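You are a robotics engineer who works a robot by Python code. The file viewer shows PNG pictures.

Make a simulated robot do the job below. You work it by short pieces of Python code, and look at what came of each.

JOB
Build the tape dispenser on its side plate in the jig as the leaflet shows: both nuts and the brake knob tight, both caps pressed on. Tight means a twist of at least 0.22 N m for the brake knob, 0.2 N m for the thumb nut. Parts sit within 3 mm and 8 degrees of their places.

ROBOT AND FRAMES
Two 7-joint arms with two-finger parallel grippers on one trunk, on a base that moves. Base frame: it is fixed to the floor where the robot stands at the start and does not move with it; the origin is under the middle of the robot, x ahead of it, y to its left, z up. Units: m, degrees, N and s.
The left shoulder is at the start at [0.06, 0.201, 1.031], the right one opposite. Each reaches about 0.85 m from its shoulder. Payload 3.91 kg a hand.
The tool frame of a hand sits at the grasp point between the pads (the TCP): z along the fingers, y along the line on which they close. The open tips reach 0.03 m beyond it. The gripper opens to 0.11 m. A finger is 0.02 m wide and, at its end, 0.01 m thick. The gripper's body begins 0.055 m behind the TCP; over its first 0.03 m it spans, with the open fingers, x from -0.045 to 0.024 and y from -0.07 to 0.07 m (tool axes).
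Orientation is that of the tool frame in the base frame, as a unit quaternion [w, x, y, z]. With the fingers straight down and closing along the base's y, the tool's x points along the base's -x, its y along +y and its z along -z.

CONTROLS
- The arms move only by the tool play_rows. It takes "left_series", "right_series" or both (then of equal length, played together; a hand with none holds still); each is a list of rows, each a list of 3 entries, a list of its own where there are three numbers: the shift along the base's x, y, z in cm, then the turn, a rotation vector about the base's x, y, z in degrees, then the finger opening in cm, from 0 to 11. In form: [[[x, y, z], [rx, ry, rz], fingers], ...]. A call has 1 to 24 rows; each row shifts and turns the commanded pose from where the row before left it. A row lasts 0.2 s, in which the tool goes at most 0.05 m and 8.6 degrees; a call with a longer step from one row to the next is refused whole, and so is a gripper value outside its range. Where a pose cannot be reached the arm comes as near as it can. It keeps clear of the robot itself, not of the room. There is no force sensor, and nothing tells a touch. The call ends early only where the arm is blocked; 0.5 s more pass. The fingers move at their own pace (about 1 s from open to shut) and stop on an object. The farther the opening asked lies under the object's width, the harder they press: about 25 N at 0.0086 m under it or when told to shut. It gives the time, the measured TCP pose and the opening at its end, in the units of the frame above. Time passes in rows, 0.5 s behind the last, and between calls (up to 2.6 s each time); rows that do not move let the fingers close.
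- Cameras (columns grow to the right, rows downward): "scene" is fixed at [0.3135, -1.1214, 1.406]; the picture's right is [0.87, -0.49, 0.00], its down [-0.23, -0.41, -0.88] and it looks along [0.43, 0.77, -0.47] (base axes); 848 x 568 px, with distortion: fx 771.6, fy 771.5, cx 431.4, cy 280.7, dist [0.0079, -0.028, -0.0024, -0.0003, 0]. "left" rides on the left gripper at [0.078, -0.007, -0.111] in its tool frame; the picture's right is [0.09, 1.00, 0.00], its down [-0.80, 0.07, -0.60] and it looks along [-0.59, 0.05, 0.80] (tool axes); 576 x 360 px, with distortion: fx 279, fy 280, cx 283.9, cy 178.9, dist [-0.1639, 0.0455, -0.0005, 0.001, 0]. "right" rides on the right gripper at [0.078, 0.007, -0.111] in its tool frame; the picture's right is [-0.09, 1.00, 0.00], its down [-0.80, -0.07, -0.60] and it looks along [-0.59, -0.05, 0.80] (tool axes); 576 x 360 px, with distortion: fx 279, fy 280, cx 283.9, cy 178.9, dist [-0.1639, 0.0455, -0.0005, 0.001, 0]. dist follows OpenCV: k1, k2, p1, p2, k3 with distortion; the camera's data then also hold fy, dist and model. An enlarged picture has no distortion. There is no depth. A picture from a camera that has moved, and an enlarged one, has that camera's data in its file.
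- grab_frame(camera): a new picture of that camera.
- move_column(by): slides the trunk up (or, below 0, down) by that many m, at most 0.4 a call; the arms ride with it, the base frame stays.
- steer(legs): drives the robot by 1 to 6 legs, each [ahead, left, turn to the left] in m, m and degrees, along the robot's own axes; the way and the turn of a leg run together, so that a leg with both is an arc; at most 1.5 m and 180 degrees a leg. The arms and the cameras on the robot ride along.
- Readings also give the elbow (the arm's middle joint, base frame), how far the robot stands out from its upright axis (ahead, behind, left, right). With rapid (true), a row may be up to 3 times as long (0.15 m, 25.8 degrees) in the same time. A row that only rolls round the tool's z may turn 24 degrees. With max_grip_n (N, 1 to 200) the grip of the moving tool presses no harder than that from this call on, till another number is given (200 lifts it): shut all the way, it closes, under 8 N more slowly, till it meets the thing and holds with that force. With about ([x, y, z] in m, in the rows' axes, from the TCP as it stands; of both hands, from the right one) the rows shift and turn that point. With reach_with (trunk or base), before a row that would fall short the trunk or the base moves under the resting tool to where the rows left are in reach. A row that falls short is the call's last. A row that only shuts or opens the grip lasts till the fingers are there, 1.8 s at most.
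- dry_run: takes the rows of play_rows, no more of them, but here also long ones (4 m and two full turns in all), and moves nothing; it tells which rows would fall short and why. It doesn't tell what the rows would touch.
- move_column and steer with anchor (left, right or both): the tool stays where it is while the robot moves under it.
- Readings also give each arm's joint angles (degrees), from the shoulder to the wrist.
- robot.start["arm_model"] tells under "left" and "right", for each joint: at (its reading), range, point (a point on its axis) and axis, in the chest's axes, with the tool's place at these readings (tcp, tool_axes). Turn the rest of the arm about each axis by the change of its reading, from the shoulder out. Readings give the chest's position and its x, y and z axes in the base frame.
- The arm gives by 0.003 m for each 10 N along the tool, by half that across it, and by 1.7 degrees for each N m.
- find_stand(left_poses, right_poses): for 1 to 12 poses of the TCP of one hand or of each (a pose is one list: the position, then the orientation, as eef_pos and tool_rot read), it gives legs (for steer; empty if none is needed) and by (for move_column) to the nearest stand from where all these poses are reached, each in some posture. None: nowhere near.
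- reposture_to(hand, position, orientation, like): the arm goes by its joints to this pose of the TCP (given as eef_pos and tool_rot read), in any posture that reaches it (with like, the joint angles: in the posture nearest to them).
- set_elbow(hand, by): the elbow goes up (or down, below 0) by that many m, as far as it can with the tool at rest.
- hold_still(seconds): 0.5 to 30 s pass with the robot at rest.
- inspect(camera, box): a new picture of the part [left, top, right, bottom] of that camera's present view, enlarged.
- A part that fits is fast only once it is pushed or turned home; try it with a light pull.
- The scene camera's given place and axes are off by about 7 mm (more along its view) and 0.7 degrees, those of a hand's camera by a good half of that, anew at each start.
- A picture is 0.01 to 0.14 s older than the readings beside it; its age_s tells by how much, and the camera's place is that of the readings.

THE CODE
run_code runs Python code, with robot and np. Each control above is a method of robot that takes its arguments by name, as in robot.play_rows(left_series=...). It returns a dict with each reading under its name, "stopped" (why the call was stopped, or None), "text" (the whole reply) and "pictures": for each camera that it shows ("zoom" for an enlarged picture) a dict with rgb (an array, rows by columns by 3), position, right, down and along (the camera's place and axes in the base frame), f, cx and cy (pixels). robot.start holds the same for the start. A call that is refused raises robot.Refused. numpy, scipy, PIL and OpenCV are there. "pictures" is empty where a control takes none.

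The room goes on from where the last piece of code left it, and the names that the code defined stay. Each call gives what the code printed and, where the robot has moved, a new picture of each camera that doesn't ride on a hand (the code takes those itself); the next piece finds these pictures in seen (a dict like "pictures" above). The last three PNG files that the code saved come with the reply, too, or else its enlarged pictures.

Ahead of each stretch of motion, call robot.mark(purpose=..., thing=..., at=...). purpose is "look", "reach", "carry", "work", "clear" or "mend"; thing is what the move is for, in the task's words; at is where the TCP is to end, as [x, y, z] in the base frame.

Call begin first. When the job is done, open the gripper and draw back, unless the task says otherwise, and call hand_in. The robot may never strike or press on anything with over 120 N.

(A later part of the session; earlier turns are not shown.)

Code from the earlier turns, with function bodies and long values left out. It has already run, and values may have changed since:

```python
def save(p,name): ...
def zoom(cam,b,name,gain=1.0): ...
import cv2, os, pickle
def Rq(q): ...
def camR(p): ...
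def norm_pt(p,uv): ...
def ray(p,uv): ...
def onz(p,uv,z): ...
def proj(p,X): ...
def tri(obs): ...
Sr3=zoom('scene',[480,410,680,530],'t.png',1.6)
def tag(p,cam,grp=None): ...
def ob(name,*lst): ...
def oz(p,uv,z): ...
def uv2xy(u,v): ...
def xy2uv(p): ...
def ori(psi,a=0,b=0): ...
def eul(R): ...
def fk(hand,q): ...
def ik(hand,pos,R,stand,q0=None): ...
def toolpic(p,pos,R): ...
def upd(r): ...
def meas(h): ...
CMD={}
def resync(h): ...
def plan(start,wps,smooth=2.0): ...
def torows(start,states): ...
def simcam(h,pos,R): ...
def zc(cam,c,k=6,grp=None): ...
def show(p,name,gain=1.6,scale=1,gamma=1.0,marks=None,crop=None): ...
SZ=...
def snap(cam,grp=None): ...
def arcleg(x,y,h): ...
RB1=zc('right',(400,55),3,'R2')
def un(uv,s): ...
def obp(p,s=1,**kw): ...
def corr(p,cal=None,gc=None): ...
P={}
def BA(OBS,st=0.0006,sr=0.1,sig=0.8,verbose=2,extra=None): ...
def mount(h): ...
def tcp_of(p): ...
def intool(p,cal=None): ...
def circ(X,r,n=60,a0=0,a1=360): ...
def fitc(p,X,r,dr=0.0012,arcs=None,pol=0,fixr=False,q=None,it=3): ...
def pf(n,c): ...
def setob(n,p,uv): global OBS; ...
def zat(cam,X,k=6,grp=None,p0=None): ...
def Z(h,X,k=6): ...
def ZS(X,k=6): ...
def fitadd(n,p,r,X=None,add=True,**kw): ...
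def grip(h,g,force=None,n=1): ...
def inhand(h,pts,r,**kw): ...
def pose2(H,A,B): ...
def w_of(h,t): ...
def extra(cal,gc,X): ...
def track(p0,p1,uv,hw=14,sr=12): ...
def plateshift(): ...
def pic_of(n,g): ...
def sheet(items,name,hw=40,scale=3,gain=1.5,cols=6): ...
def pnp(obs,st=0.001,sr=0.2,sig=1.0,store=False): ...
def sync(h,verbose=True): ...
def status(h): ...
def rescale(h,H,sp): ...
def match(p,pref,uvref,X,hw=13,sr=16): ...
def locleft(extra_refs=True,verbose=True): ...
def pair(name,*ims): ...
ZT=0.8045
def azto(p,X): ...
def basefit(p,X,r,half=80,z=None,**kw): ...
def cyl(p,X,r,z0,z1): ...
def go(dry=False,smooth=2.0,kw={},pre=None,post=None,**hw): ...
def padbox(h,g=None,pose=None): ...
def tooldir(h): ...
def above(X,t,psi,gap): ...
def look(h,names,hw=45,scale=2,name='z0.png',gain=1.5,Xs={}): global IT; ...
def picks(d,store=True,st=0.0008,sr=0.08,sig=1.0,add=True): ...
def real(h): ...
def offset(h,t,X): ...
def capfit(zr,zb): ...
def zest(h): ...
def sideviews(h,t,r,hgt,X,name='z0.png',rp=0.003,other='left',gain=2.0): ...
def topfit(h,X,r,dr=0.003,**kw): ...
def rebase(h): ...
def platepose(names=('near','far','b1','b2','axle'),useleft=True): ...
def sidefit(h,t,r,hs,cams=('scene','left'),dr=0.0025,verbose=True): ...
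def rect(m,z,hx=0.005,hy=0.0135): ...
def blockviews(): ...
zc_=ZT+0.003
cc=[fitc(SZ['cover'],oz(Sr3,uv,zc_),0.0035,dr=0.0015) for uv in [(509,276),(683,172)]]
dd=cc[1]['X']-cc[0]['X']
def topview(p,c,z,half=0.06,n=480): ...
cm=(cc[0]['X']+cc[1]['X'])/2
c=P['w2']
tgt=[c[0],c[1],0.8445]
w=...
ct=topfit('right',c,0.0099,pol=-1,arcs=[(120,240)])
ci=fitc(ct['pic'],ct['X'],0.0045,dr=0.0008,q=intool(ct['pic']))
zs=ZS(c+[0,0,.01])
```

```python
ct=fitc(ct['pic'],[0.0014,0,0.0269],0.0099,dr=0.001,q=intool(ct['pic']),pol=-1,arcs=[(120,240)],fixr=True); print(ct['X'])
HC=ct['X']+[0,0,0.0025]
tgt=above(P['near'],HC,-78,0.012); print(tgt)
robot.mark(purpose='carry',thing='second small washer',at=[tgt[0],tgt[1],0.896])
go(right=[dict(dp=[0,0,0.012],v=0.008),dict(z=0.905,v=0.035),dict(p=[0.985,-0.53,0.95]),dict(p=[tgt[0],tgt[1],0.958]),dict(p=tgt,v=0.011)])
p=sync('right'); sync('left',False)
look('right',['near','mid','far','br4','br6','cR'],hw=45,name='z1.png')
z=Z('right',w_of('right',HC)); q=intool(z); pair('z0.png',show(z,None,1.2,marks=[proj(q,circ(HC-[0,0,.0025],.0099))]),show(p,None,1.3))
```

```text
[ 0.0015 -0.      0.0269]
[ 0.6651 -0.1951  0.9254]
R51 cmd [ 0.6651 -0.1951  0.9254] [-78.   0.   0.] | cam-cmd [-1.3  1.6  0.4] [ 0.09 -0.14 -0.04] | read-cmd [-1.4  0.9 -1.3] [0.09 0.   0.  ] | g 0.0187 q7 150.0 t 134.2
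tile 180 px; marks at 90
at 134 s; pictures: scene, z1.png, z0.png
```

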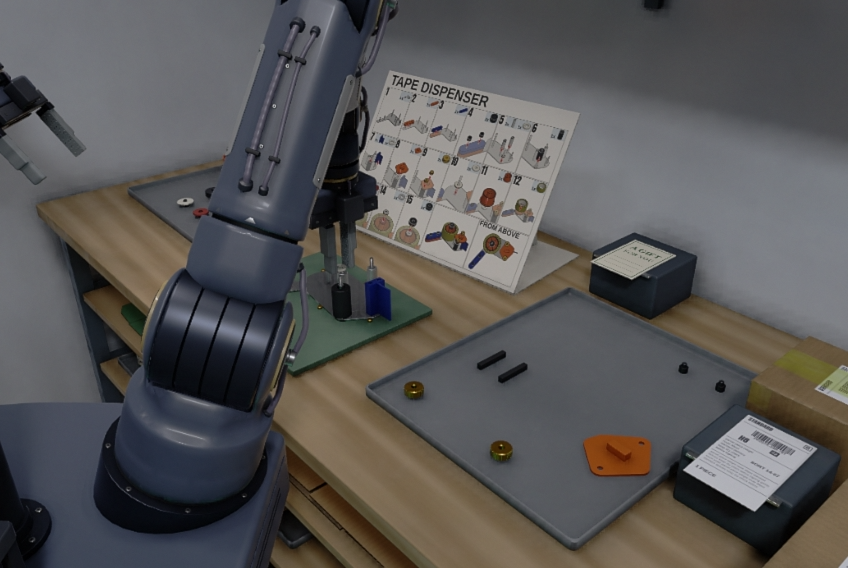

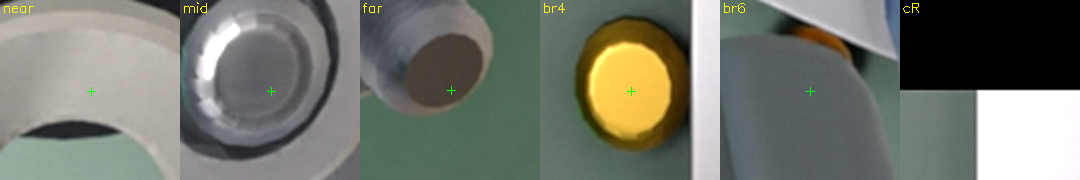

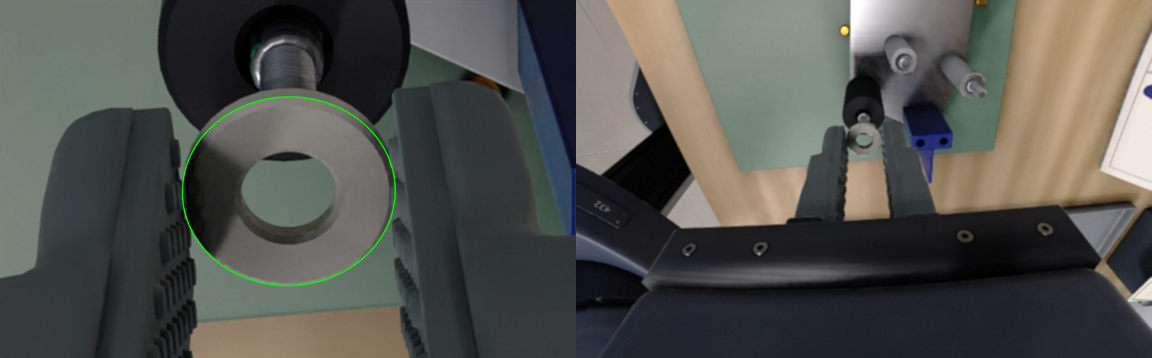

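```python
platepose(('near','far','axle'))
picks(dict(mid=(256,76),far=(444,70),br4=(630,90)),add=False,st=0.001,sr=0.1)
d=offset('right',HC,P['near'])
sideviews('right',HC,0.01,0.0025,P['near'],rp=0.002)
```

```text
L39 shift mm [-0.15 -0.   -0.6 ] rot deg [ 0.03  0.03 -0.01] sd [0.68 0.64 0.65] [0.06 0.06 0.06] res [-0.   0.   0.  -0.1]
plate shift mm [-0.8   0.44] deg 0.05 [('far', 's', [0.3, 0.5]), ('far', 'l', [0.1, -1.3])]
R51 shift mm [ 0.11 -0.49  0.07] rot deg [ 0.08 -0.02 -0.12] sd [0.32 0.29 0.3 ] [0.08 0.09 0.08] res [ 0.5  0.3 -0.5  0.6  0.  -1. ]
real-cmd [-1.3  1.2  0.3] [-78.03  -0.07  -0.  ] | part - target mm [-0.67  0.97 12.33]
at 134 s; pictures: z0.png
```

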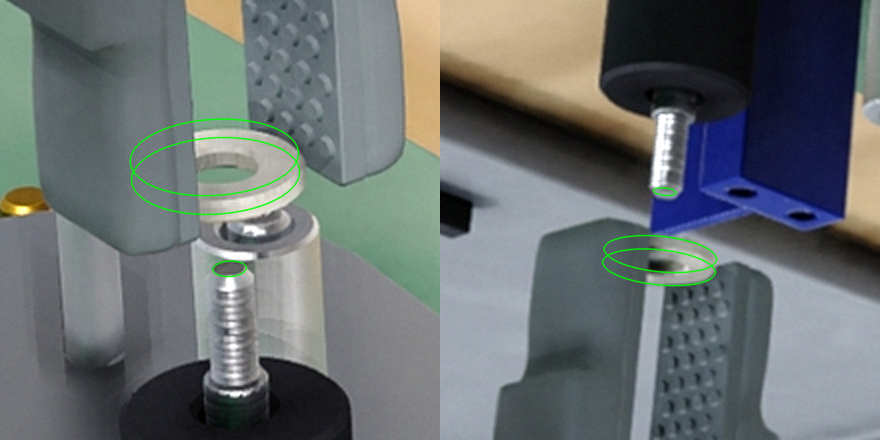

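```python
rebase('right')
go(smooth=1.0,right=[dict(dp=[0.0002,-0.0003,-0.009],v=0.006),dict(dp=[0,0,-0.0145],v=0.005)])
p=sync('right'); sync('left',False)
z=Z('right',w_of('right',HC)); q=intool(z); zs=ZS(P['near']); hs=zest('right')-0.8842
pair('z0.png',show(z,None,1.4,marks=[proj(q,circ(HC-[0,0,.0025],.0099)),proj(q,circ([HC[0],0,hs],.002))]),show(zs,None,1.8,2,crop=[300,220,560,400]))
```

```text
R52 cmd [ 0.664  -0.1941  0.9023] [-78.   0.   0.] | cam-cmd [ 1.7  1.4 -0.3] [ 0.13 -0.13 -0.06] | read-cmd [ 2.2  0.7 -1.5] [ 0.34 -0.09  0.07] | g 0.0187 q7 151.0 t 135.7
at 136 s; pictures: scene, z0.png
```

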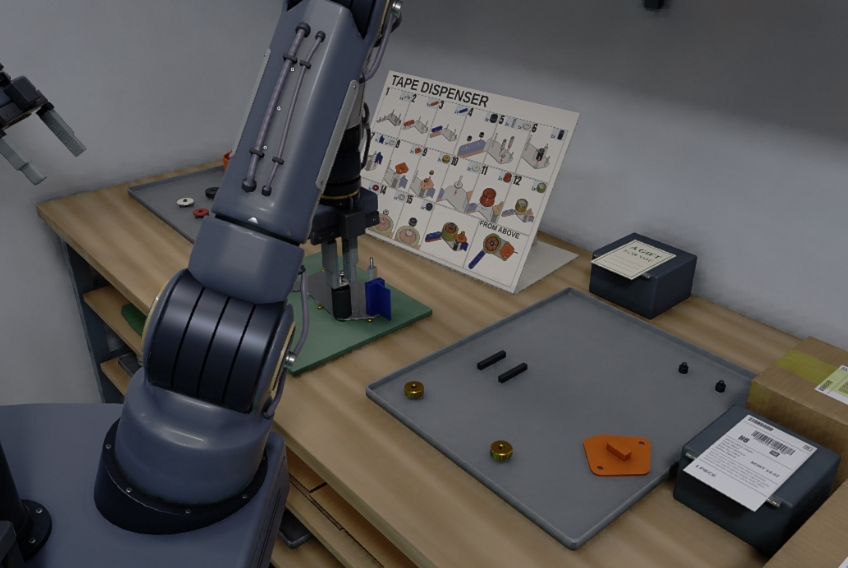

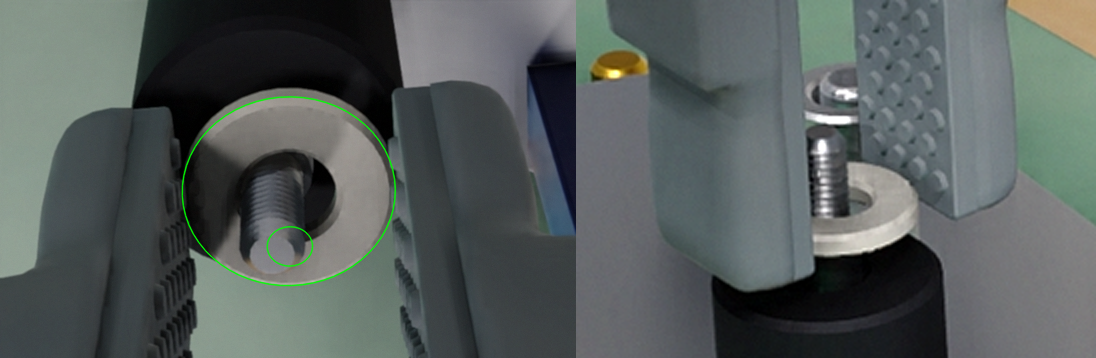

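```python
go(smooth=0.6,right=[dict(dp=tooldir('right')@[0,-0.001,0],n=1.2),dict(dp=[0,0,-0.0055],v=0.003)])
p=sync('right')
z=Z('right',w_of('right',HC-[0,0,.004])); q=intool(z); zs=ZS(P['near']-[0,0,.01]); hs=zest('right')-0.8842
pair('z0.png',show(z,None,1.4,marks=[proj(q,circ(HC-[0,0,.0025],.0099)),proj(q,circ([HC[0],0,hs],.002))]),show(zs,None,1.8,2,crop=[300,200,560,380]))
```

```text
R53 cmd [ 0.6631 -0.1944  0.8968] [-78.   0.   0.] | cam-cmd [ 1.7 -0.3  0.4] [0.1  0.03 0.06] | read-cmd [ 0.6 -0.1 -1. ] [ 0.18  0.09 -0.07] | g 0.0187 q7 151.3 t 136.8
at 137 s; pictures: scene, z0.png
```

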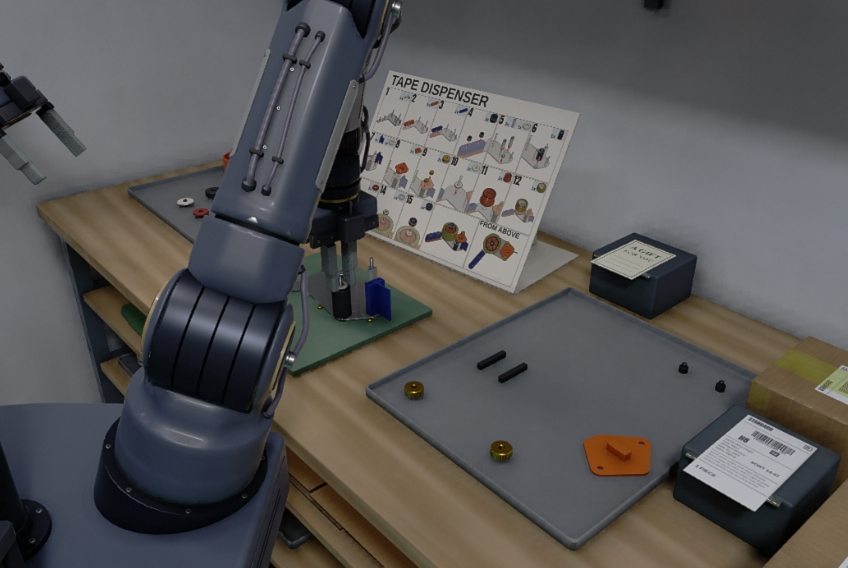

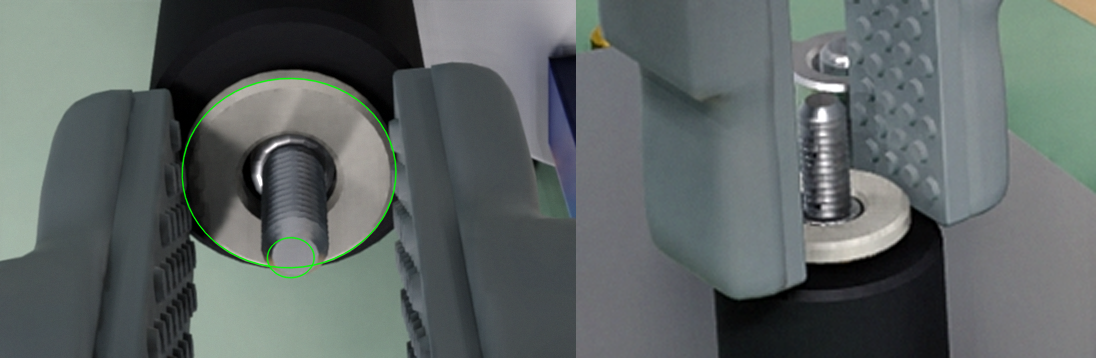

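```python
CMD['right'][:3]+=[0.0011,-0.0005,0.0]
c=np.array([0.8299,-0.619,0.8075]); tgt=[c[0],c[1],0.8425]
robot.mark(purpose='reach',thing='cover plate',at=tgt)
w=[dict(z=0.93,v=0.025),dict(p=[0.68,-0.235,0.942]),dict(p=[c[0]-0.01,c[1]+0.028,0.935],g=0.028,psi=-81.7),dict(p=[c[0],c[1],0.895]),dict(p=tgt,v=0.014)]
go(pre=0.030,right=w)
p=sync('right'); sync('left',False)
cs=[topfit('right',P[n],0.0034,dr=0.004) for n in ['c1','c2']]
zr=Z('right',c+[0,0,.005],2.2); zl=Z('left',P['near']-[0,0,.02])
pair('z0.png',show(zr,None,1.4,marks=[proj(intool(zr),circ(c_['X'],.0034)) for c_ in cs]),show(zl,None,2))
platepose(('near','far','axle'))
```

```text
R54 cmd [ 0.8299 -0.619   0.8425] [-81.7   0.    0. ] | cam-cmd [ 1.7 -0.4 -1.5] [ 0.36  0.19 -0.01] | read-cmd [ 0.9 -0.5 -1.4] [ 0.37  0.34 -0.14] | g 0.0276 q7 61.9 t 141.6
in tool mm [ -2.62 -36.48  33.87] mad 0.074
in tool mm [-3.29 33.8  33.87] mad 0.053
L41 shift mm [-1.12  0.09 -0.84] rot deg [ 0.    0.09 -0.01] sd [0.68 0.64 0.65] [0.06 0.06 0.06] res [ 0.1 -0.2 -0.2  0.1]
plate shift mm [-0.65  0.09] deg -0.11 [('near', 'l', [-1.6, -0.1]), ('far', 's', [0.4, -0.8]), ('far', 'l', [0.4, -1.1]), ('axle', 'l', [0.4, -1.4])]
at 142 s; pictures: scene, z0.png
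```

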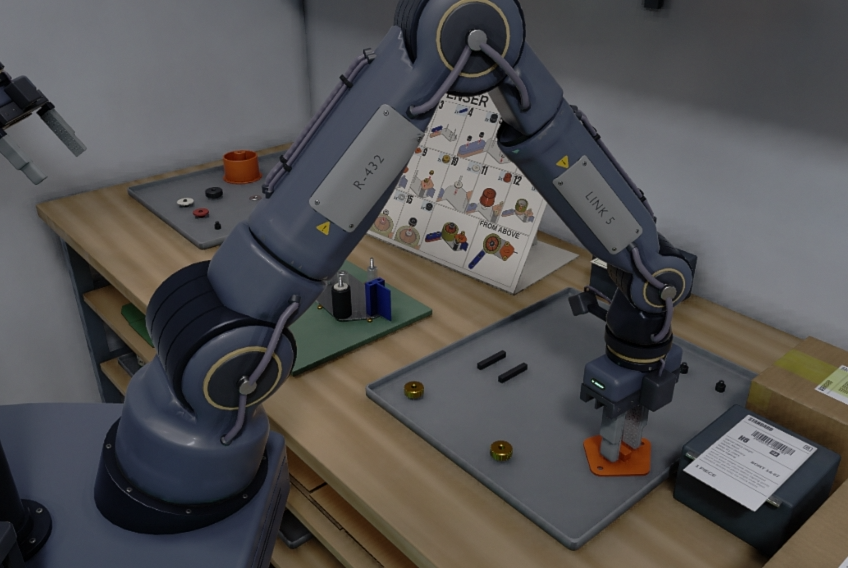

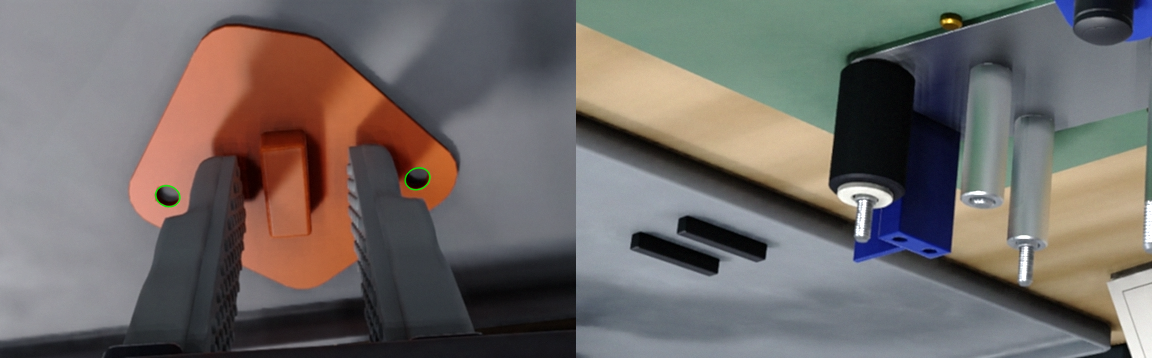

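```python
go(smooth=0,right=[dict(dp=tooldir('right')@[0,-0.0008,0.0022],g=0.020,n=1)],post=0.0)
p=sync('right')
cs=[topfit('right',P[n],0.0034,dr=0.003) for n in ['c1','c2']]
SPS=np.linalg.norm((P['far']-P['near'])[:2]); H=rescale('right',[c_['X'] for c_ in cs],SPS); print(SPS,np.linalg.norm(cs[0]['X']-cs[1]['X']),np.array(H)*1000)
pair('z0.png',*[show(c_['pic'],None,1.4,marks=[c_['ring']]) for c_ in cs])
```

```text
R55 cmd [ 0.8291 -0.6191  0.8403] [-81.7   0.    0. ] | cam-cmd [ 1.  -0.4  0.7] [ 0.29  0.12 -0.06] | read-cmd [ 2.1 -1.5 -0.2] [ 0.37  0.34 -0.14] | g 0.0109 q7 61.8 t 142.5
in tool mm [ -2.19 -34.44  33.37] mad 0.072
in tool mm [-2.59 36.17 33.37] mad 0.045
0.07039694017698257 0.070606666123463 [[ -1.9604 -34.3208  32.9515]
 [ -2.3539  36.075   32.9515]]
at 143 s; pictures: scene, z0.png
```

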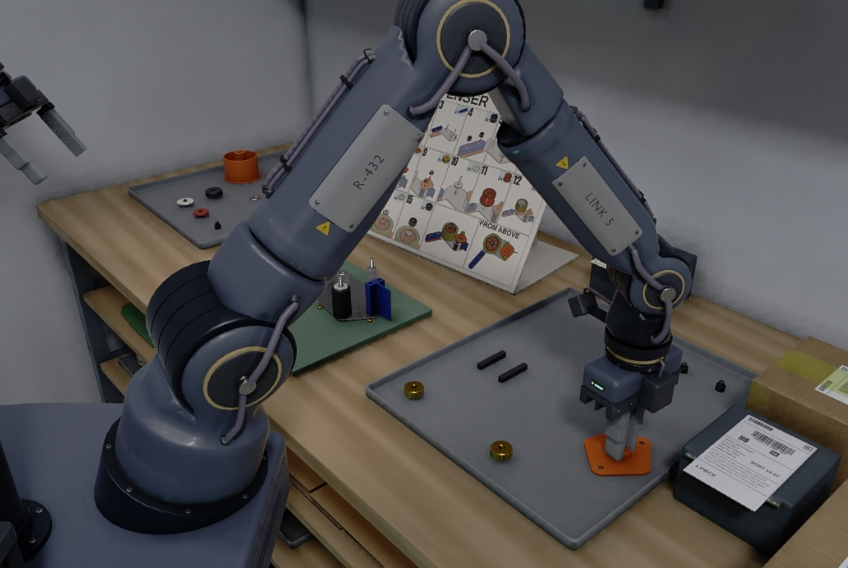

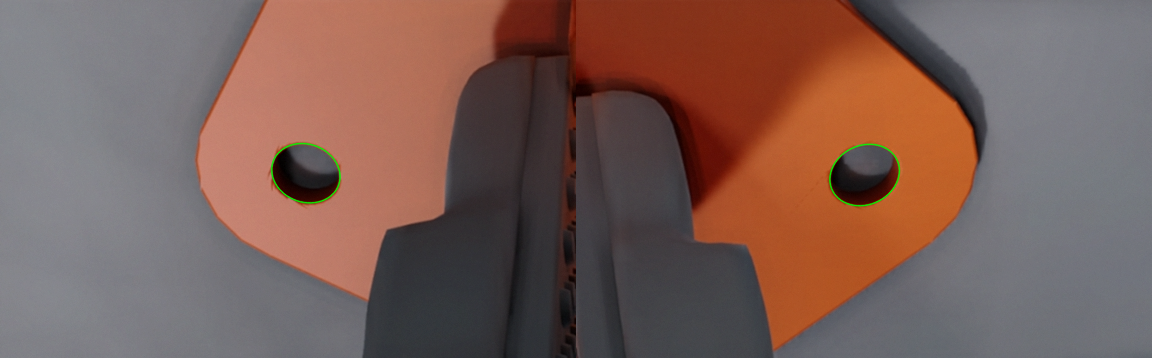

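```python
xy,psi=pose2(H,P['far'],P['near']); print(xy,psi)
tgt=[*xy,0.8842+0.011+0.036]
robot.mark(purpose='carry',thing='cover plate',at=[*xy,0.905])
w=[dict(z=0.875,v=0.025),dict(p=[0.815,-0.57,0.925],psi=-45,w=12),dict(p=[*xy,0.96],psi=psi,w=12.5),dict(p=tgt,v=0.011)]
st_=plan(CMD['right'],w); print(len(st_),np.abs(np.diff(st_[:,3])).max())
go(dry=True,right=w); go(right=w,kw=dict(rapid=True))
p=sync('right'); sync('left',False)
show(p,'z0.png',1.3)
H2=[]
for t in H:
    z=Z('right',w_of('right',t)); c_=fitc(z,t,0.0034,dr=0.0015,q=intool(z),fixr=True); H2.append(c_['X']); print(c_['X']*1000,c_['mad'])
locleft(verbose=False); a,R=real('right'); ims=[]
for z in [ZS((P['near']+P['far'])/2),Z('left',(P['near']+P['far'])/2)]:
    q=corr(z); ims.append(show(z,None,1.8,marks=[proj(q,circ(a+R@t,.0034)) for t in H2]+[proj(q,circ(P[n],.002)) for n in ['near','far']],crop=[150,100,700,460] if z['cam']=='scene' else None))
pair('z1.png',*ims)
```

```text
[ 0.6977 -0.1799] 116.05310025736617
22 12.467976982565283
22 rows; every row is in reach
R56 cmd [ 0.6977 -0.1799  0.9312] [116.1   0.    0. ] | cam-cmd [0.5 0.6 0.6] [-0.03 -0.08 -0.04] | read-cmd [ 1.4 -0.1 -0.9] [-0.06  0.1  -0.06] | g 0.0108 q7 -39.6 t 147.2
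[ -2.0402 -34.3365  32.9515] 0.039165664456418565
[-2.2274 36.0822 32.9515] 0.04129051991410399
L42 shift mm [-0.35  0.15 -1.04] rot deg [ 0.05  0.06 -0.01] sd [0.68 0.64 0.65] [0.06 0.06 0.06] res [-0.   0.   0.  -0.1]
at 147 s; pictures: scene, z0.png, z1.png
```

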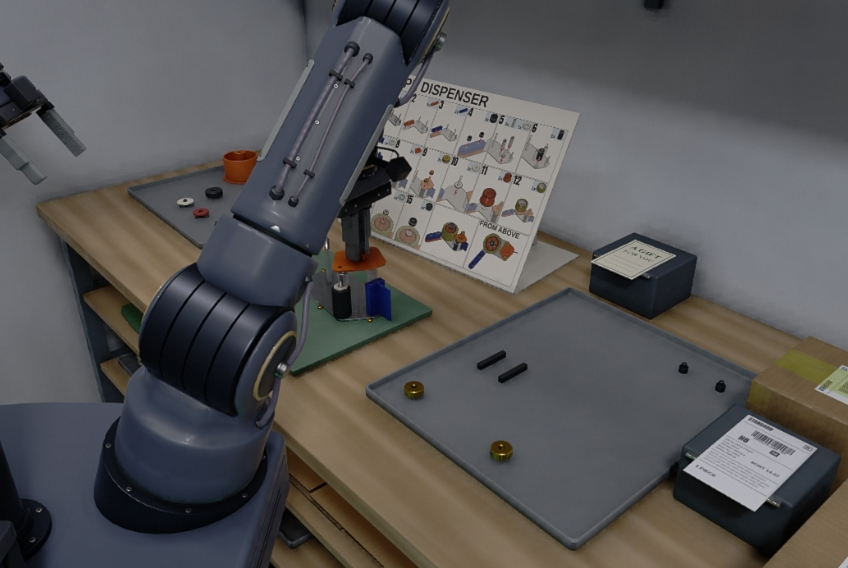

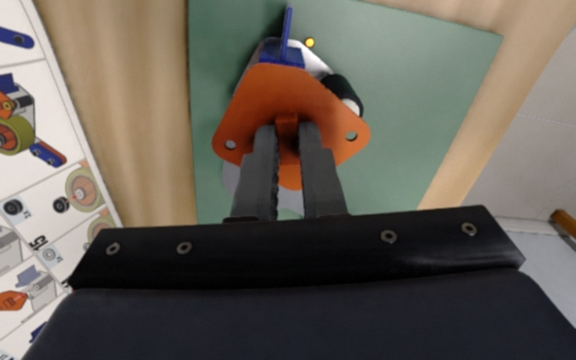

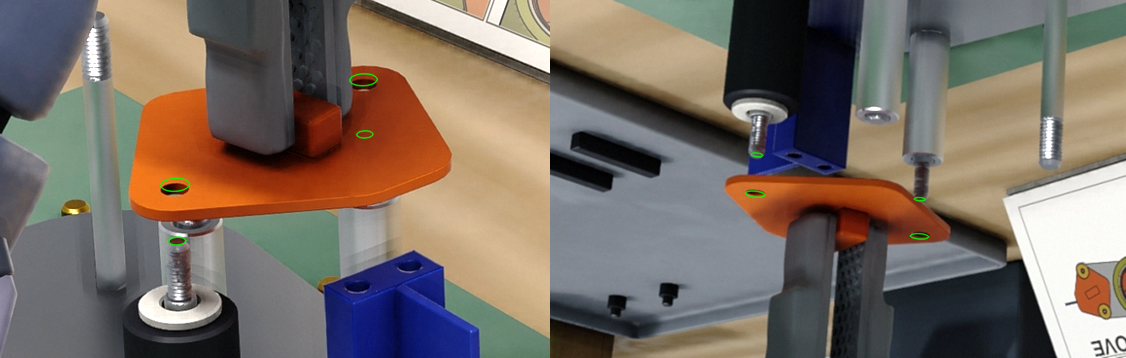

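```python
def holes3d(Xs,r,cams=('scene','left'),dr=0.0015):
    out=[];it=[]
    for X in Xs:
        ob_=[]
        for cam in cams:
            z=ZS(X) if cam=='scene' else Z(cam,X); best=None
            for dz in (-0.001,0,0.001):
                c_=fitc(z,X+[0,0,dz],r,dr=dr,fixr=True,pol=1)
                if best is None or c_['mad']<best['mad']: best=c_
            ob_.append((corr(z),best['uv'])); it.append((z,best['uv'],cam))
        Y,e=tri(ob_); out.append(Y); print('hole',Y,'miss mm',np.round(e[0]*2000,2))
    return out,it
Ys,it=holes3d([a+R@t for t in H2],0.0034)
for Y,n in zip(Ys,['far','near']): print(n,((Y-P[n])*1000).round(2))
for n,cam in [('near','scene'),('near','left'),('far','left')]:
    z=ZS(P[n]) if cam=='scene' else Z('left',P[n]); it.append((z,proj(corr(z),P[n])[0],n+' '+cam))
sheet(it,'z0.png',hw=20,scale=4,gain=2,cols=7)
```

```text
hole [ 0.7281 -0.1623  0.8979] miss mm 0.77
hole [ 0.6648 -0.1932  0.8983] miss mm 1.11
far [ 0.42  0.73 13.88]
near [ 0.59  0.42 14.24]
at 147 s; pictures: z0.png
```

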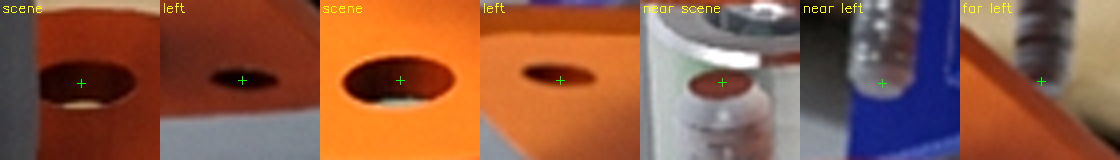

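```python
go(smooth=1.0,right=[dict(dp=[-0.0005,-0.0004,-0.009],v=0.005),dict(dp=[0,0,-0.0045],v=0.002)])
p=sync('right'); sync('left',False)
ims=[]
for t in H2:
    z=Z('right',w_of('right',t)); uv=proj(intool(z),t)[0].astype(int); ims.append(show(z,None,1.6,2,marks=[proj(intool(z),circ(t,.0034))],crop=[uv[0]-90,uv[1]-90,uv[0]+90,uv[1]+90]))
zs=ZS((P['near']+P['far'])/2); pair('z0.png',*ims,show(zs,None,1.8,crop=[200,120,700,480]))
```

```text
R57 cmd [ 0.6972 -0.1803  0.9177] [116.1   0.    0. ] | cam-cmd [-0.3  0.9  2.3] [-0.2  -0.24  0.02] | read-cmd [1.  0.6 2. ] [-0.06  0.    0.  ] | g 0.0108 q7 -39.0 t 148.5
at 149 s; pictures: scene, z0.png
```

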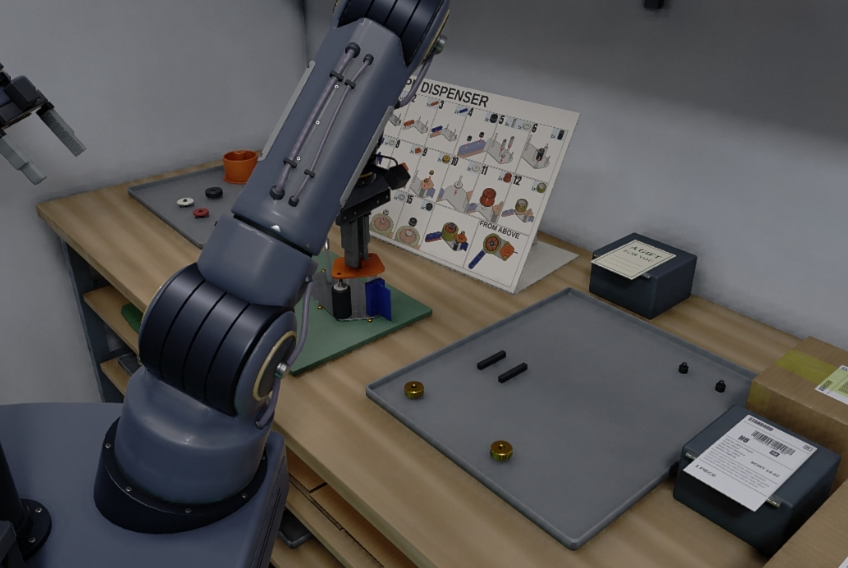

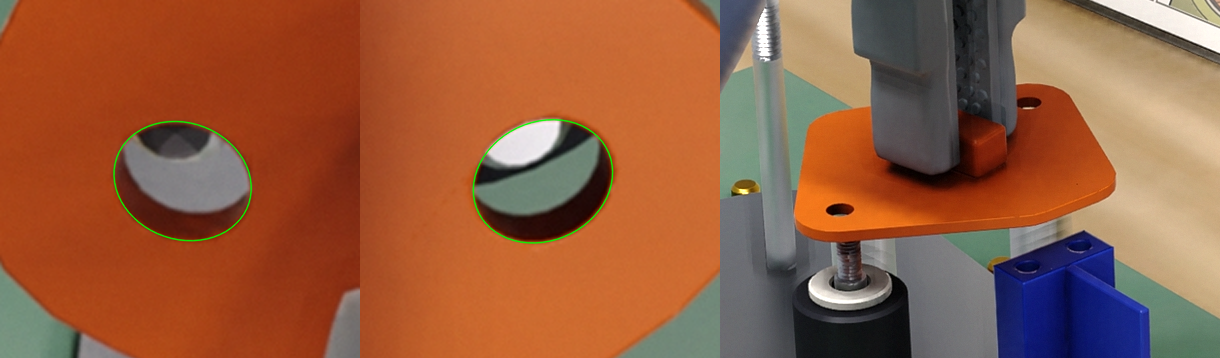

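```python
locleft(verbose=False); a,R=real('right')
Ys,it=holes3d([a+R@t for t in H2],0.0034)
for Y,n in zip(Ys,['far','near']): print(n,((Y-P[n])*1000).round(2))
sheet(it,'z0.png',hw=20,scale=4,gain=2,cols=7)
platepose(('axle',)); 
zs=ZS(P['near']); zl=Z('left',(P['near']+P['far'])/2)
pair('z1.png',show(zs,None,2,3,marks=[proj(corr(zs),[P['near'],P['near']-[0,0,.015]])],crop=[344,226,504,346]),show(zl,None,2,2,marks=[proj(corr(zl),[P[n],P[n]-[0,0,.015]]) for n in ['near','far']],crop=[160,90,420,270]))
```

```text
L43 shift mm [-0.23  0.15 -1.15] rot deg [ 0.05  0.06 -0.01] sd [0.68 0.64 0.65] [0.06 0.06 0.06] res [-0.1  0.1  0.1 -0.1]
hole [ 0.7262 -0.162   0.8873] miss mm 0.07
hole [ 0.6628 -0.193   0.8873] miss mm 0.07
far [-1.47  1.03  3.26]
near [-1.39  0.64  3.27]
L43 shift mm [-0.36  0.23 -1.06] rot deg [ 0.04  0.06 -0.  ] sd [0.68 0.64 0.65] [0.06 0.06 0.06] res [-0.  -0.   0.  -0.1]
Traceback (most recent call last):
  File "code101", line 6, in <module>
    platepose(('axle',));
    ~~~~~~~~~^^^^^^^^^^^
  File "code78", line 16, in platepose
    s=least_squares(f,np.zeros(3),x_scale=1e-3,loss='soft_l1')
  File "code78", line 15, in f
    def f(x): return np.r_[np.concatenate([(proj(corr(z),T(x,P[n+'_0']))[0]-u)/[0.4,0.8] for n,z,u in obs]),x[:2]/0.0006,x[2]/0.005]
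                           ~~~~~~~~~~~~~~^^^^^^^^^^^^^^^^^^^^^^^^^^^^^^^^^^^^^^^^^^^^^^^^^^^^^^^^^^^^^^^^^^
ValueError: need at least one array to concatenate
at 149 s; pictures: z0.png
```

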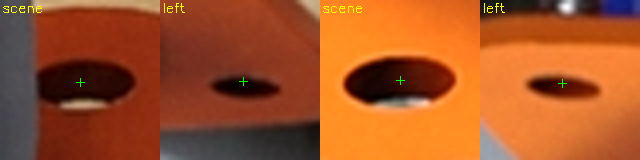

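```python
go(smooth=0,right=[dict(dp=[0.0008,-0.0006,0.0003],n=2)])
p=sync('right'); sync('left',False)
def coverviews():
    ims=[]
    for t in H2:
        z=Z('right',w_of('right',t)); uv=proj(intool(z),t)[0].astype(int); ims.append(show(z,None,1.6,2,marks=[proj(intool(z),circ(t,.0034))],crop=[uv[0]-90,uv[1]-90,uv[0]+90,uv[1]+90]))
    zs=ZS((P['near']+P['far'])/2); pair('z0.png',*ims,show(zs,None,1.8,crop=[200,120,700,480]))
coverviews()
```

```text
R58 cmd [ 0.698  -0.1809  0.918 ] [116.1   0.    0. ] | cam-cmd [-1.   1.6  2. ] [-0.2  -0.23  0.04] | read-cmd [0.2 1.3 1.7] [-0.06  0.    0.  ] | g 0.0108 q7 -39.0 t 149.0
at 149 s; pictures: scene, z0.png
```

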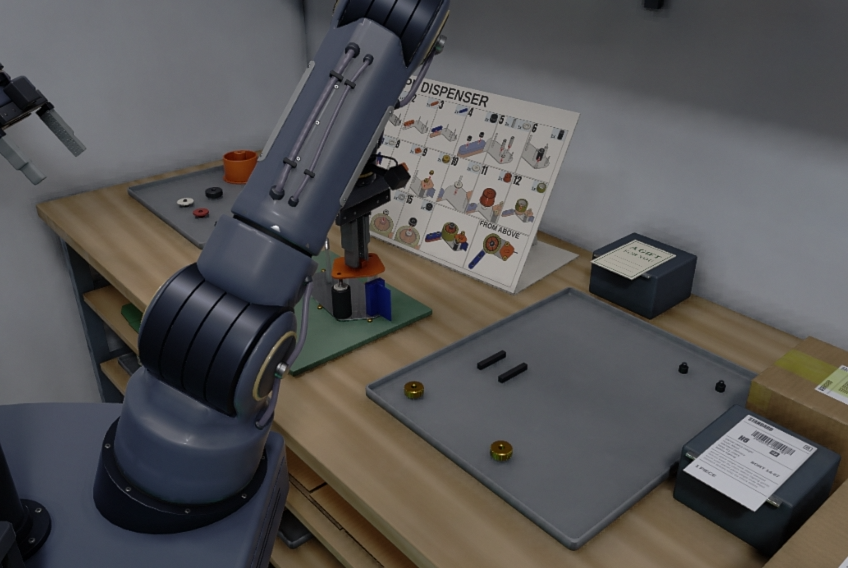

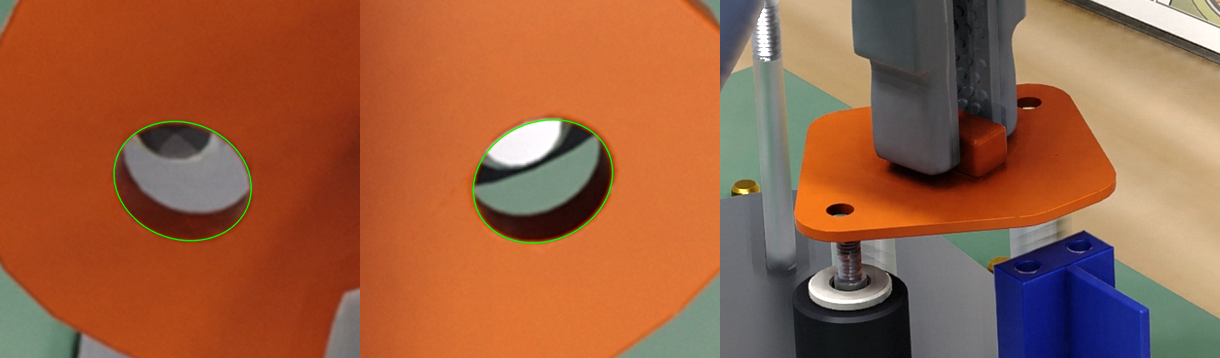

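```python
robot.mark(purpose='mend',thing='cover plate',at=[0.698,-0.181,0.919])
go(smooth=0,right=[dict(dp=[0.0004,-0.0003,0.0014],n=2)])
p=sync('right'); sync('left',False); coverviews()
```

```text
R59 cmd [ 0.6984 -0.1812  0.9194] [116.1   0.    0. ] | cam-cmd [0.2 0.9 0. ] [-0.17 -0.11  0.18] | read-cmd [ 0.6  1.2 -1.4] [-0.06  0.06  0.1 ] | g 0.0108 q7 -39.2 t 149.6
at 150 s; pictures: scene, z0.png
```

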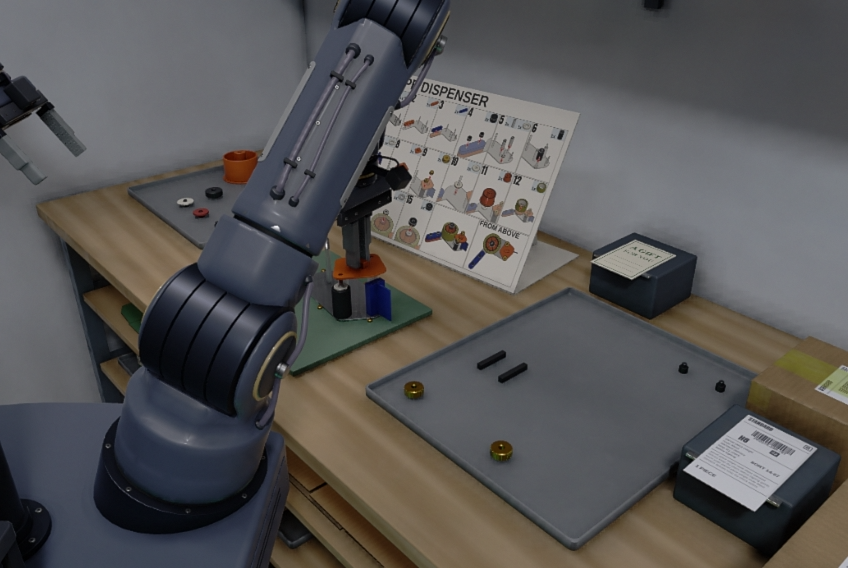

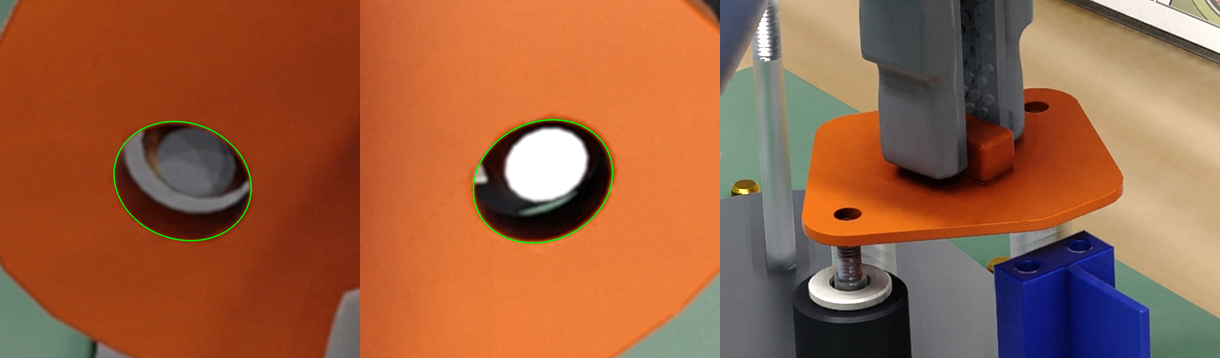

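```python
robot.mark(purpose='carry',thing='cover plate',at=[0.698,-0.181,0.905])
go(smooth=1.0,right=[dict(dp=[0,0,-0.014],v=0.004)])
p=sync('right'); sync('left',False); coverviews()
zl=Z('left',(P['near']+P['far'])/2-[0,0,.01]); show(zl,'z1.png',2,1.5)
n2=fitc(SZ['cap1'],oz(Sr3,(90,188),0.8179),0.0035,dr=0.0015); pf('nut2 bore',n2)
n1=fitc(SZ['nut1'],P['nut1'],0.0035,dr=0.0015); pf('nut1 bore',n1); print(P['nut1'])
pf('nut1 OD',fitc(RB1,P['nut1'],0.0135,dr=0.002))
```

```text
R60 cmd [ 0.6984 -0.1812  0.9054] [116.1   0.    0. ] | cam-cmd [-0.1  1.   0.1] [-0.21 -0.06  0.13] | read-cmd [-0.3  0.4 -1.5] [-0.06  0.1  -0.06] | g 0.0108 q7 -38.6 t 150.9
nut2 bore [ 0.7092 -0.5556  0.8179] dia mm 6.59 mad 0.064
nut1 bore [ 0.6747 -0.4032  0.8179] dia mm 6.49 mad 0.081
[ 0.6751 -0.4025  0.8179]
nut1 OD [ 0.6755 -0.4026  0.8179] dia mm 25.35 mad 0.209
at 151 s; pictures: scene, z0.png, z1.png
```

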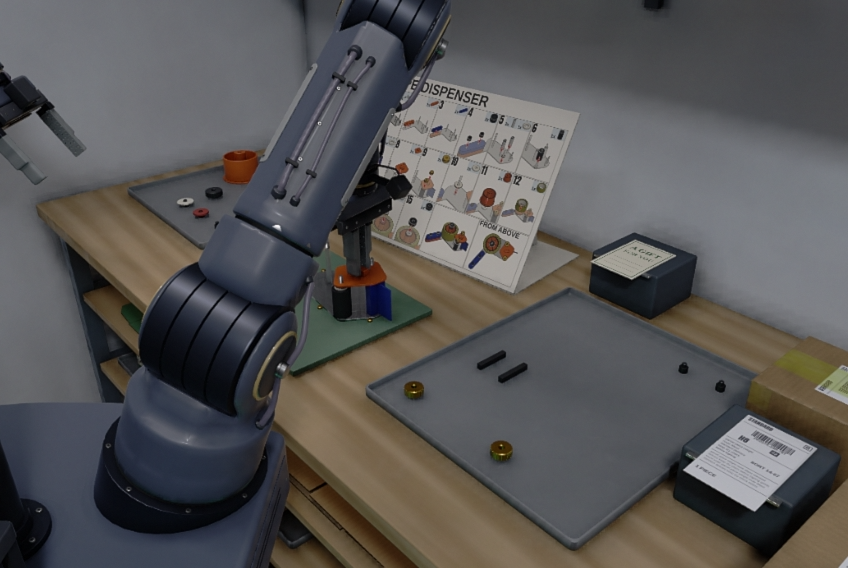

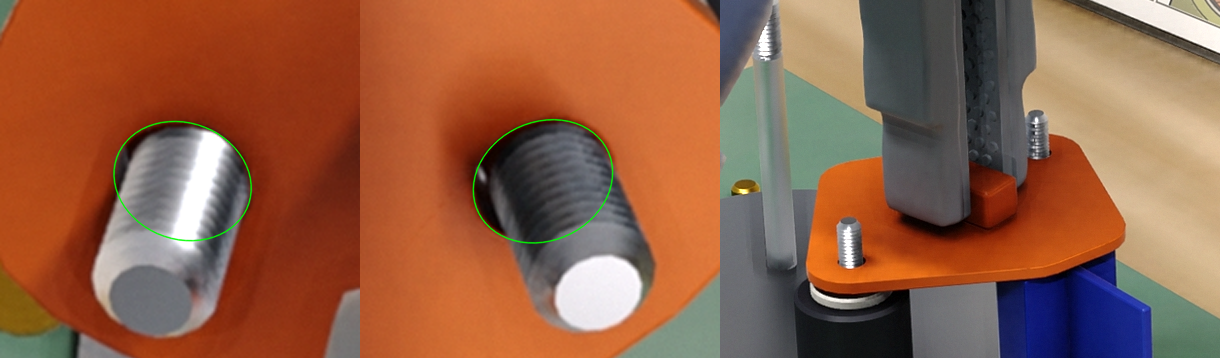

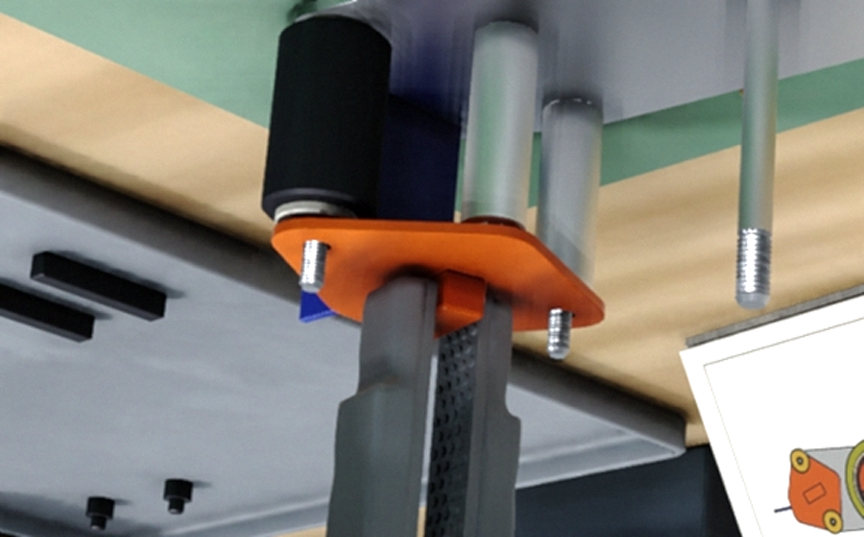

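```python
P['nut2']=n2['X']
e=[oz(RB1,un(uv,1.5),ZT) for uv in [(480,455),(720,245),(820,120),(765,10)]]
for A,B in [(e[0],e[1]),(e[2],e[3])]:
    dl=(A-B)[:2]/np.linalg.norm((A-B)[:2]); nl=np.array([-dl[1],dl[0]]); s_=(A-P['nut1'])[:2]@nl; print('rim dist',abs(s_),'toward',np.degrees(np.arctan2(*(nl*np.sign(s_))[::-1])))
print('nut height check',basefit(SZ['nut1'],P['nut1'],0.0127,dr=0.002)['X'],basefit(SZ['cap1'],P['nut2'],0.0127,dr=0.002)['X'])
show(SZ['cap1'],'z0.png',2,2,crop=[200,90,430,250],marks=cyl(SZ['cap1'],P['nut2'],0.0127,ZT,0.8179))
```

```text
rim dist 0.040461374641630445 toward 102.40124794847308
rim dist 0.039529842891927666 toward -171.25756530040397
nut height check [ 0.6738 -0.4051  0.8045] [ 0.7075 -0.5572  0.8045]
at 151 s; pictures: z0.png
```

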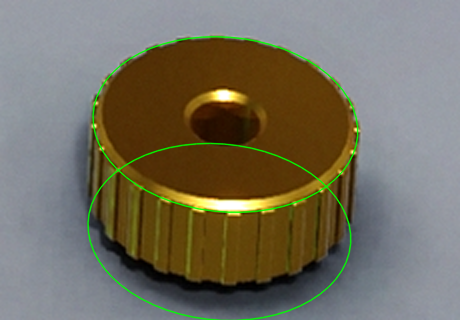

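```python
c=P['nut1']; tgt=[c[0],c[1],0.8405]
robot.mark(purpose='reach',thing='first thumb nut',at=tgt)
w=[dict(z=0.935,v=0.02),dict(p=[0.693,-0.23,0.945],psi=128),dict(p=[c[0]+0.002,c[1]+0.025,0.935],g=0.042,psi=165),dict(p=[c[0],c[1],0.89],psi=170),dict(p=tgt,v=0.014)]
go(dry=True,pre=0.024,right=w); go(pre=0.024,right=w)
p=sync('right'); sync('left',False)
ct=topfit('right',c,0.00325,dr=0.004)
zs=ZS(c); zl=Z('left',(P['near']+P['far'])/2-[0,0,.01])
pair('z0.png',show(ct['pic'],None,1.4,marks=[ct['ring']]),show(zs,None,1.8,crop=[200,100,700,460]),show(zl,None,2))
platepose(('near','far','axle'))
```

```text
16 rows; every row is in reach
R61 cmd [ 0.6751 -0.4025  0.8405] [170.   0.   0.] | cam-cmd [0.9 0.9 0.1] [-0.01  0.08  0.19] | read-cmd [ 1.1  1.3 -1.6] [0.13 0.25 0.21] | g 0.0417 q7 -105.9 t 154.9
in tool mm [-0.76  0.47 22.17] mad 0.196
L47 shift mm [-0.42  0.17 -1.02] rot deg [ 0.06  0.05 -0.02] sd [0.68 0.64 0.65] [0.06 0.06 0.06] res [-0.   0.1  0.  -0.2]
plate shift mm [-0.33  0.32] deg 0.04 [('far', 's', [0.3, -0.5]), ('far', 'l', [-0.3, -1.4]), ('axle', 'l', [0.1, -1.4])]
at 155 s; pictures: scene, z0.png
```

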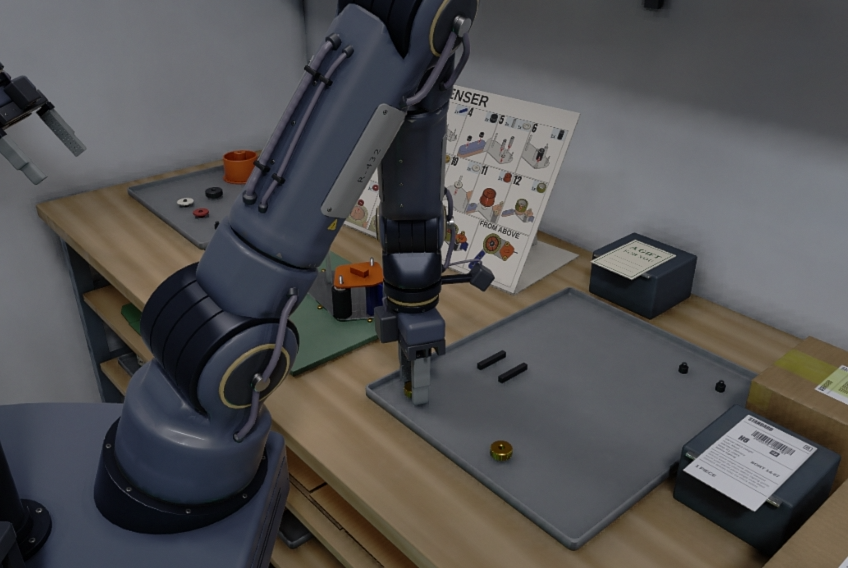

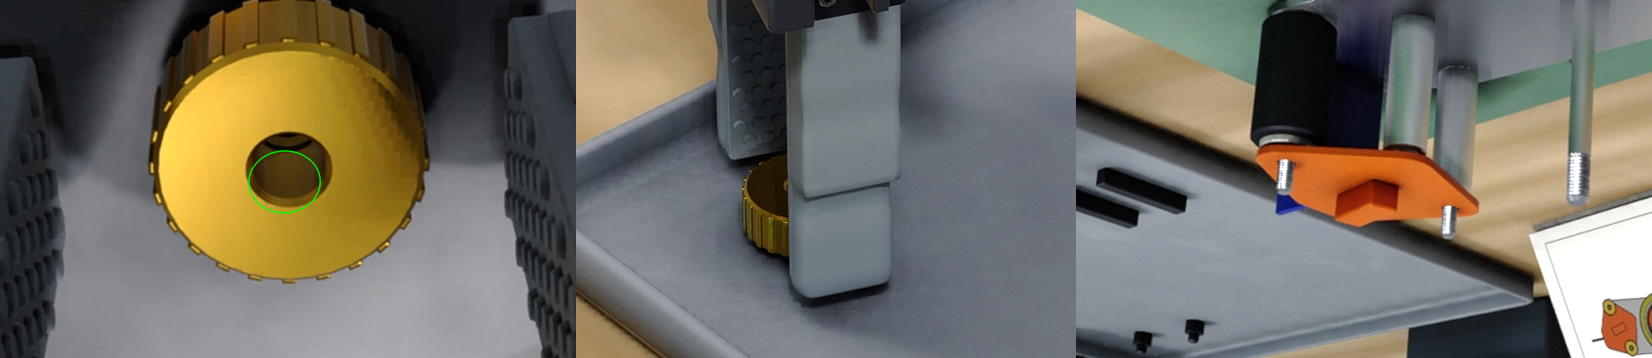

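```python
go(smooth=0,right=[dict(dp=[0,0,-0.0015],g=0.034,n=1)],post=0.012)
p=sync('right')
ct=topfit('right',c,0.0038,dr=0.002); co=fitc(ct['pic'],ct['X']+[0,0,0.0008],0.0125,dr=0.0008,q=intool(ct['pic']),arcs=[(110,250)],pol=-1); pf('outer',co)
z=Z('right',c-[0,0,.004],5)
pair('z0.png',show(ct['pic'],None,1.4,marks=[ct['ring'],co['ring']]),show(z,None,2.2,marks=[proj(intool(z),circ(ct['X']+[0,0,0.0134],.0125))]))
```

```text
R62 cmd [ 0.6751 -0.4025  0.839 ] [170.   0.   0.] | cam-cmd [-0.2  2.6 -0.1] [0.08 0.03 0.19] | read-cmd [-0.6  0.8 -1.1] [0.13 0.25 0.21] | g 0.0237 q7 -105.2 t 155.8
in tool mm [ 1.11  0.02 20.85] mad 0.13
outer [ 0.0007 -0.0001  0.0216] dia mm 23.95 mad 0.022
at 156 s; pictures: scene, z0.png
```

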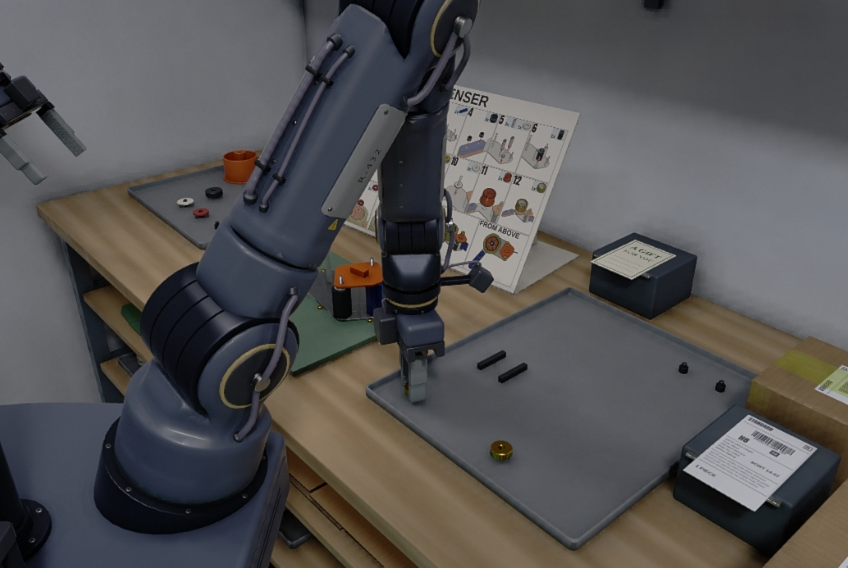

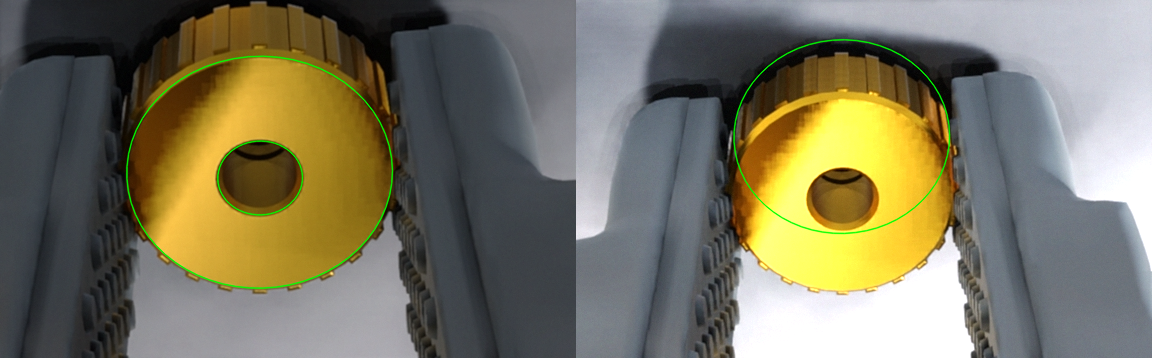

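```python
HN=np.array([0.0011,0.0,0.02085]); HC=HN+[0,0,0.0134]
tgt=above(P['near'],HC,228,0.010); print(tgt)
robot.mark(purpose='carry',thing='first thumb nut',at=[tgt[0],tgt[1],0.916])
w=[dict(z=0.89,v=0.025),dict(p=[0.672,-0.34,0.945],psi=190),dict(p=[tgt[0],tgt[1],0.955],psi=228),dict(p=tgt,v=0.011)]
go(dry=True,right=w); r=go(right=w); print([l for l in r['text'].split('\n') if 'allow' in l])
p=sync('right'); sync('left',False); locleft(verbose=False)
sideviews('right',HC,0.0125,0.0134,P['near'],rp=0.002); show(p,'z1.png',1.3)
```

```text
[ 0.6639 -0.1943  0.9283]
14 rows; every row is in reach
["right joints allow a turn about the tool's z of: [360.0, -40.0]"]
R63 cmd [ 0.6639 -0.1943  0.9283] [228.   0.   0.] | cam-cmd [-0.3  1.2 -0. ] [ 0.26 -0.19  0.09] | read-cmd [ 0.   0.1 -2.1] [ 0.16 -0.15  0.06] | g 0.0237 q7 -141.3 t 159.0
L48 shift mm [-0.52  0.18 -0.94] rot deg [ 0.06  0.05 -0.02] sd [0.68 0.64 0.65] [0.06 0.06 0.06] res [ 0.   0.1 -0.  -0.2]
at 159 s; pictures: scene, z0.png, z1.png
```

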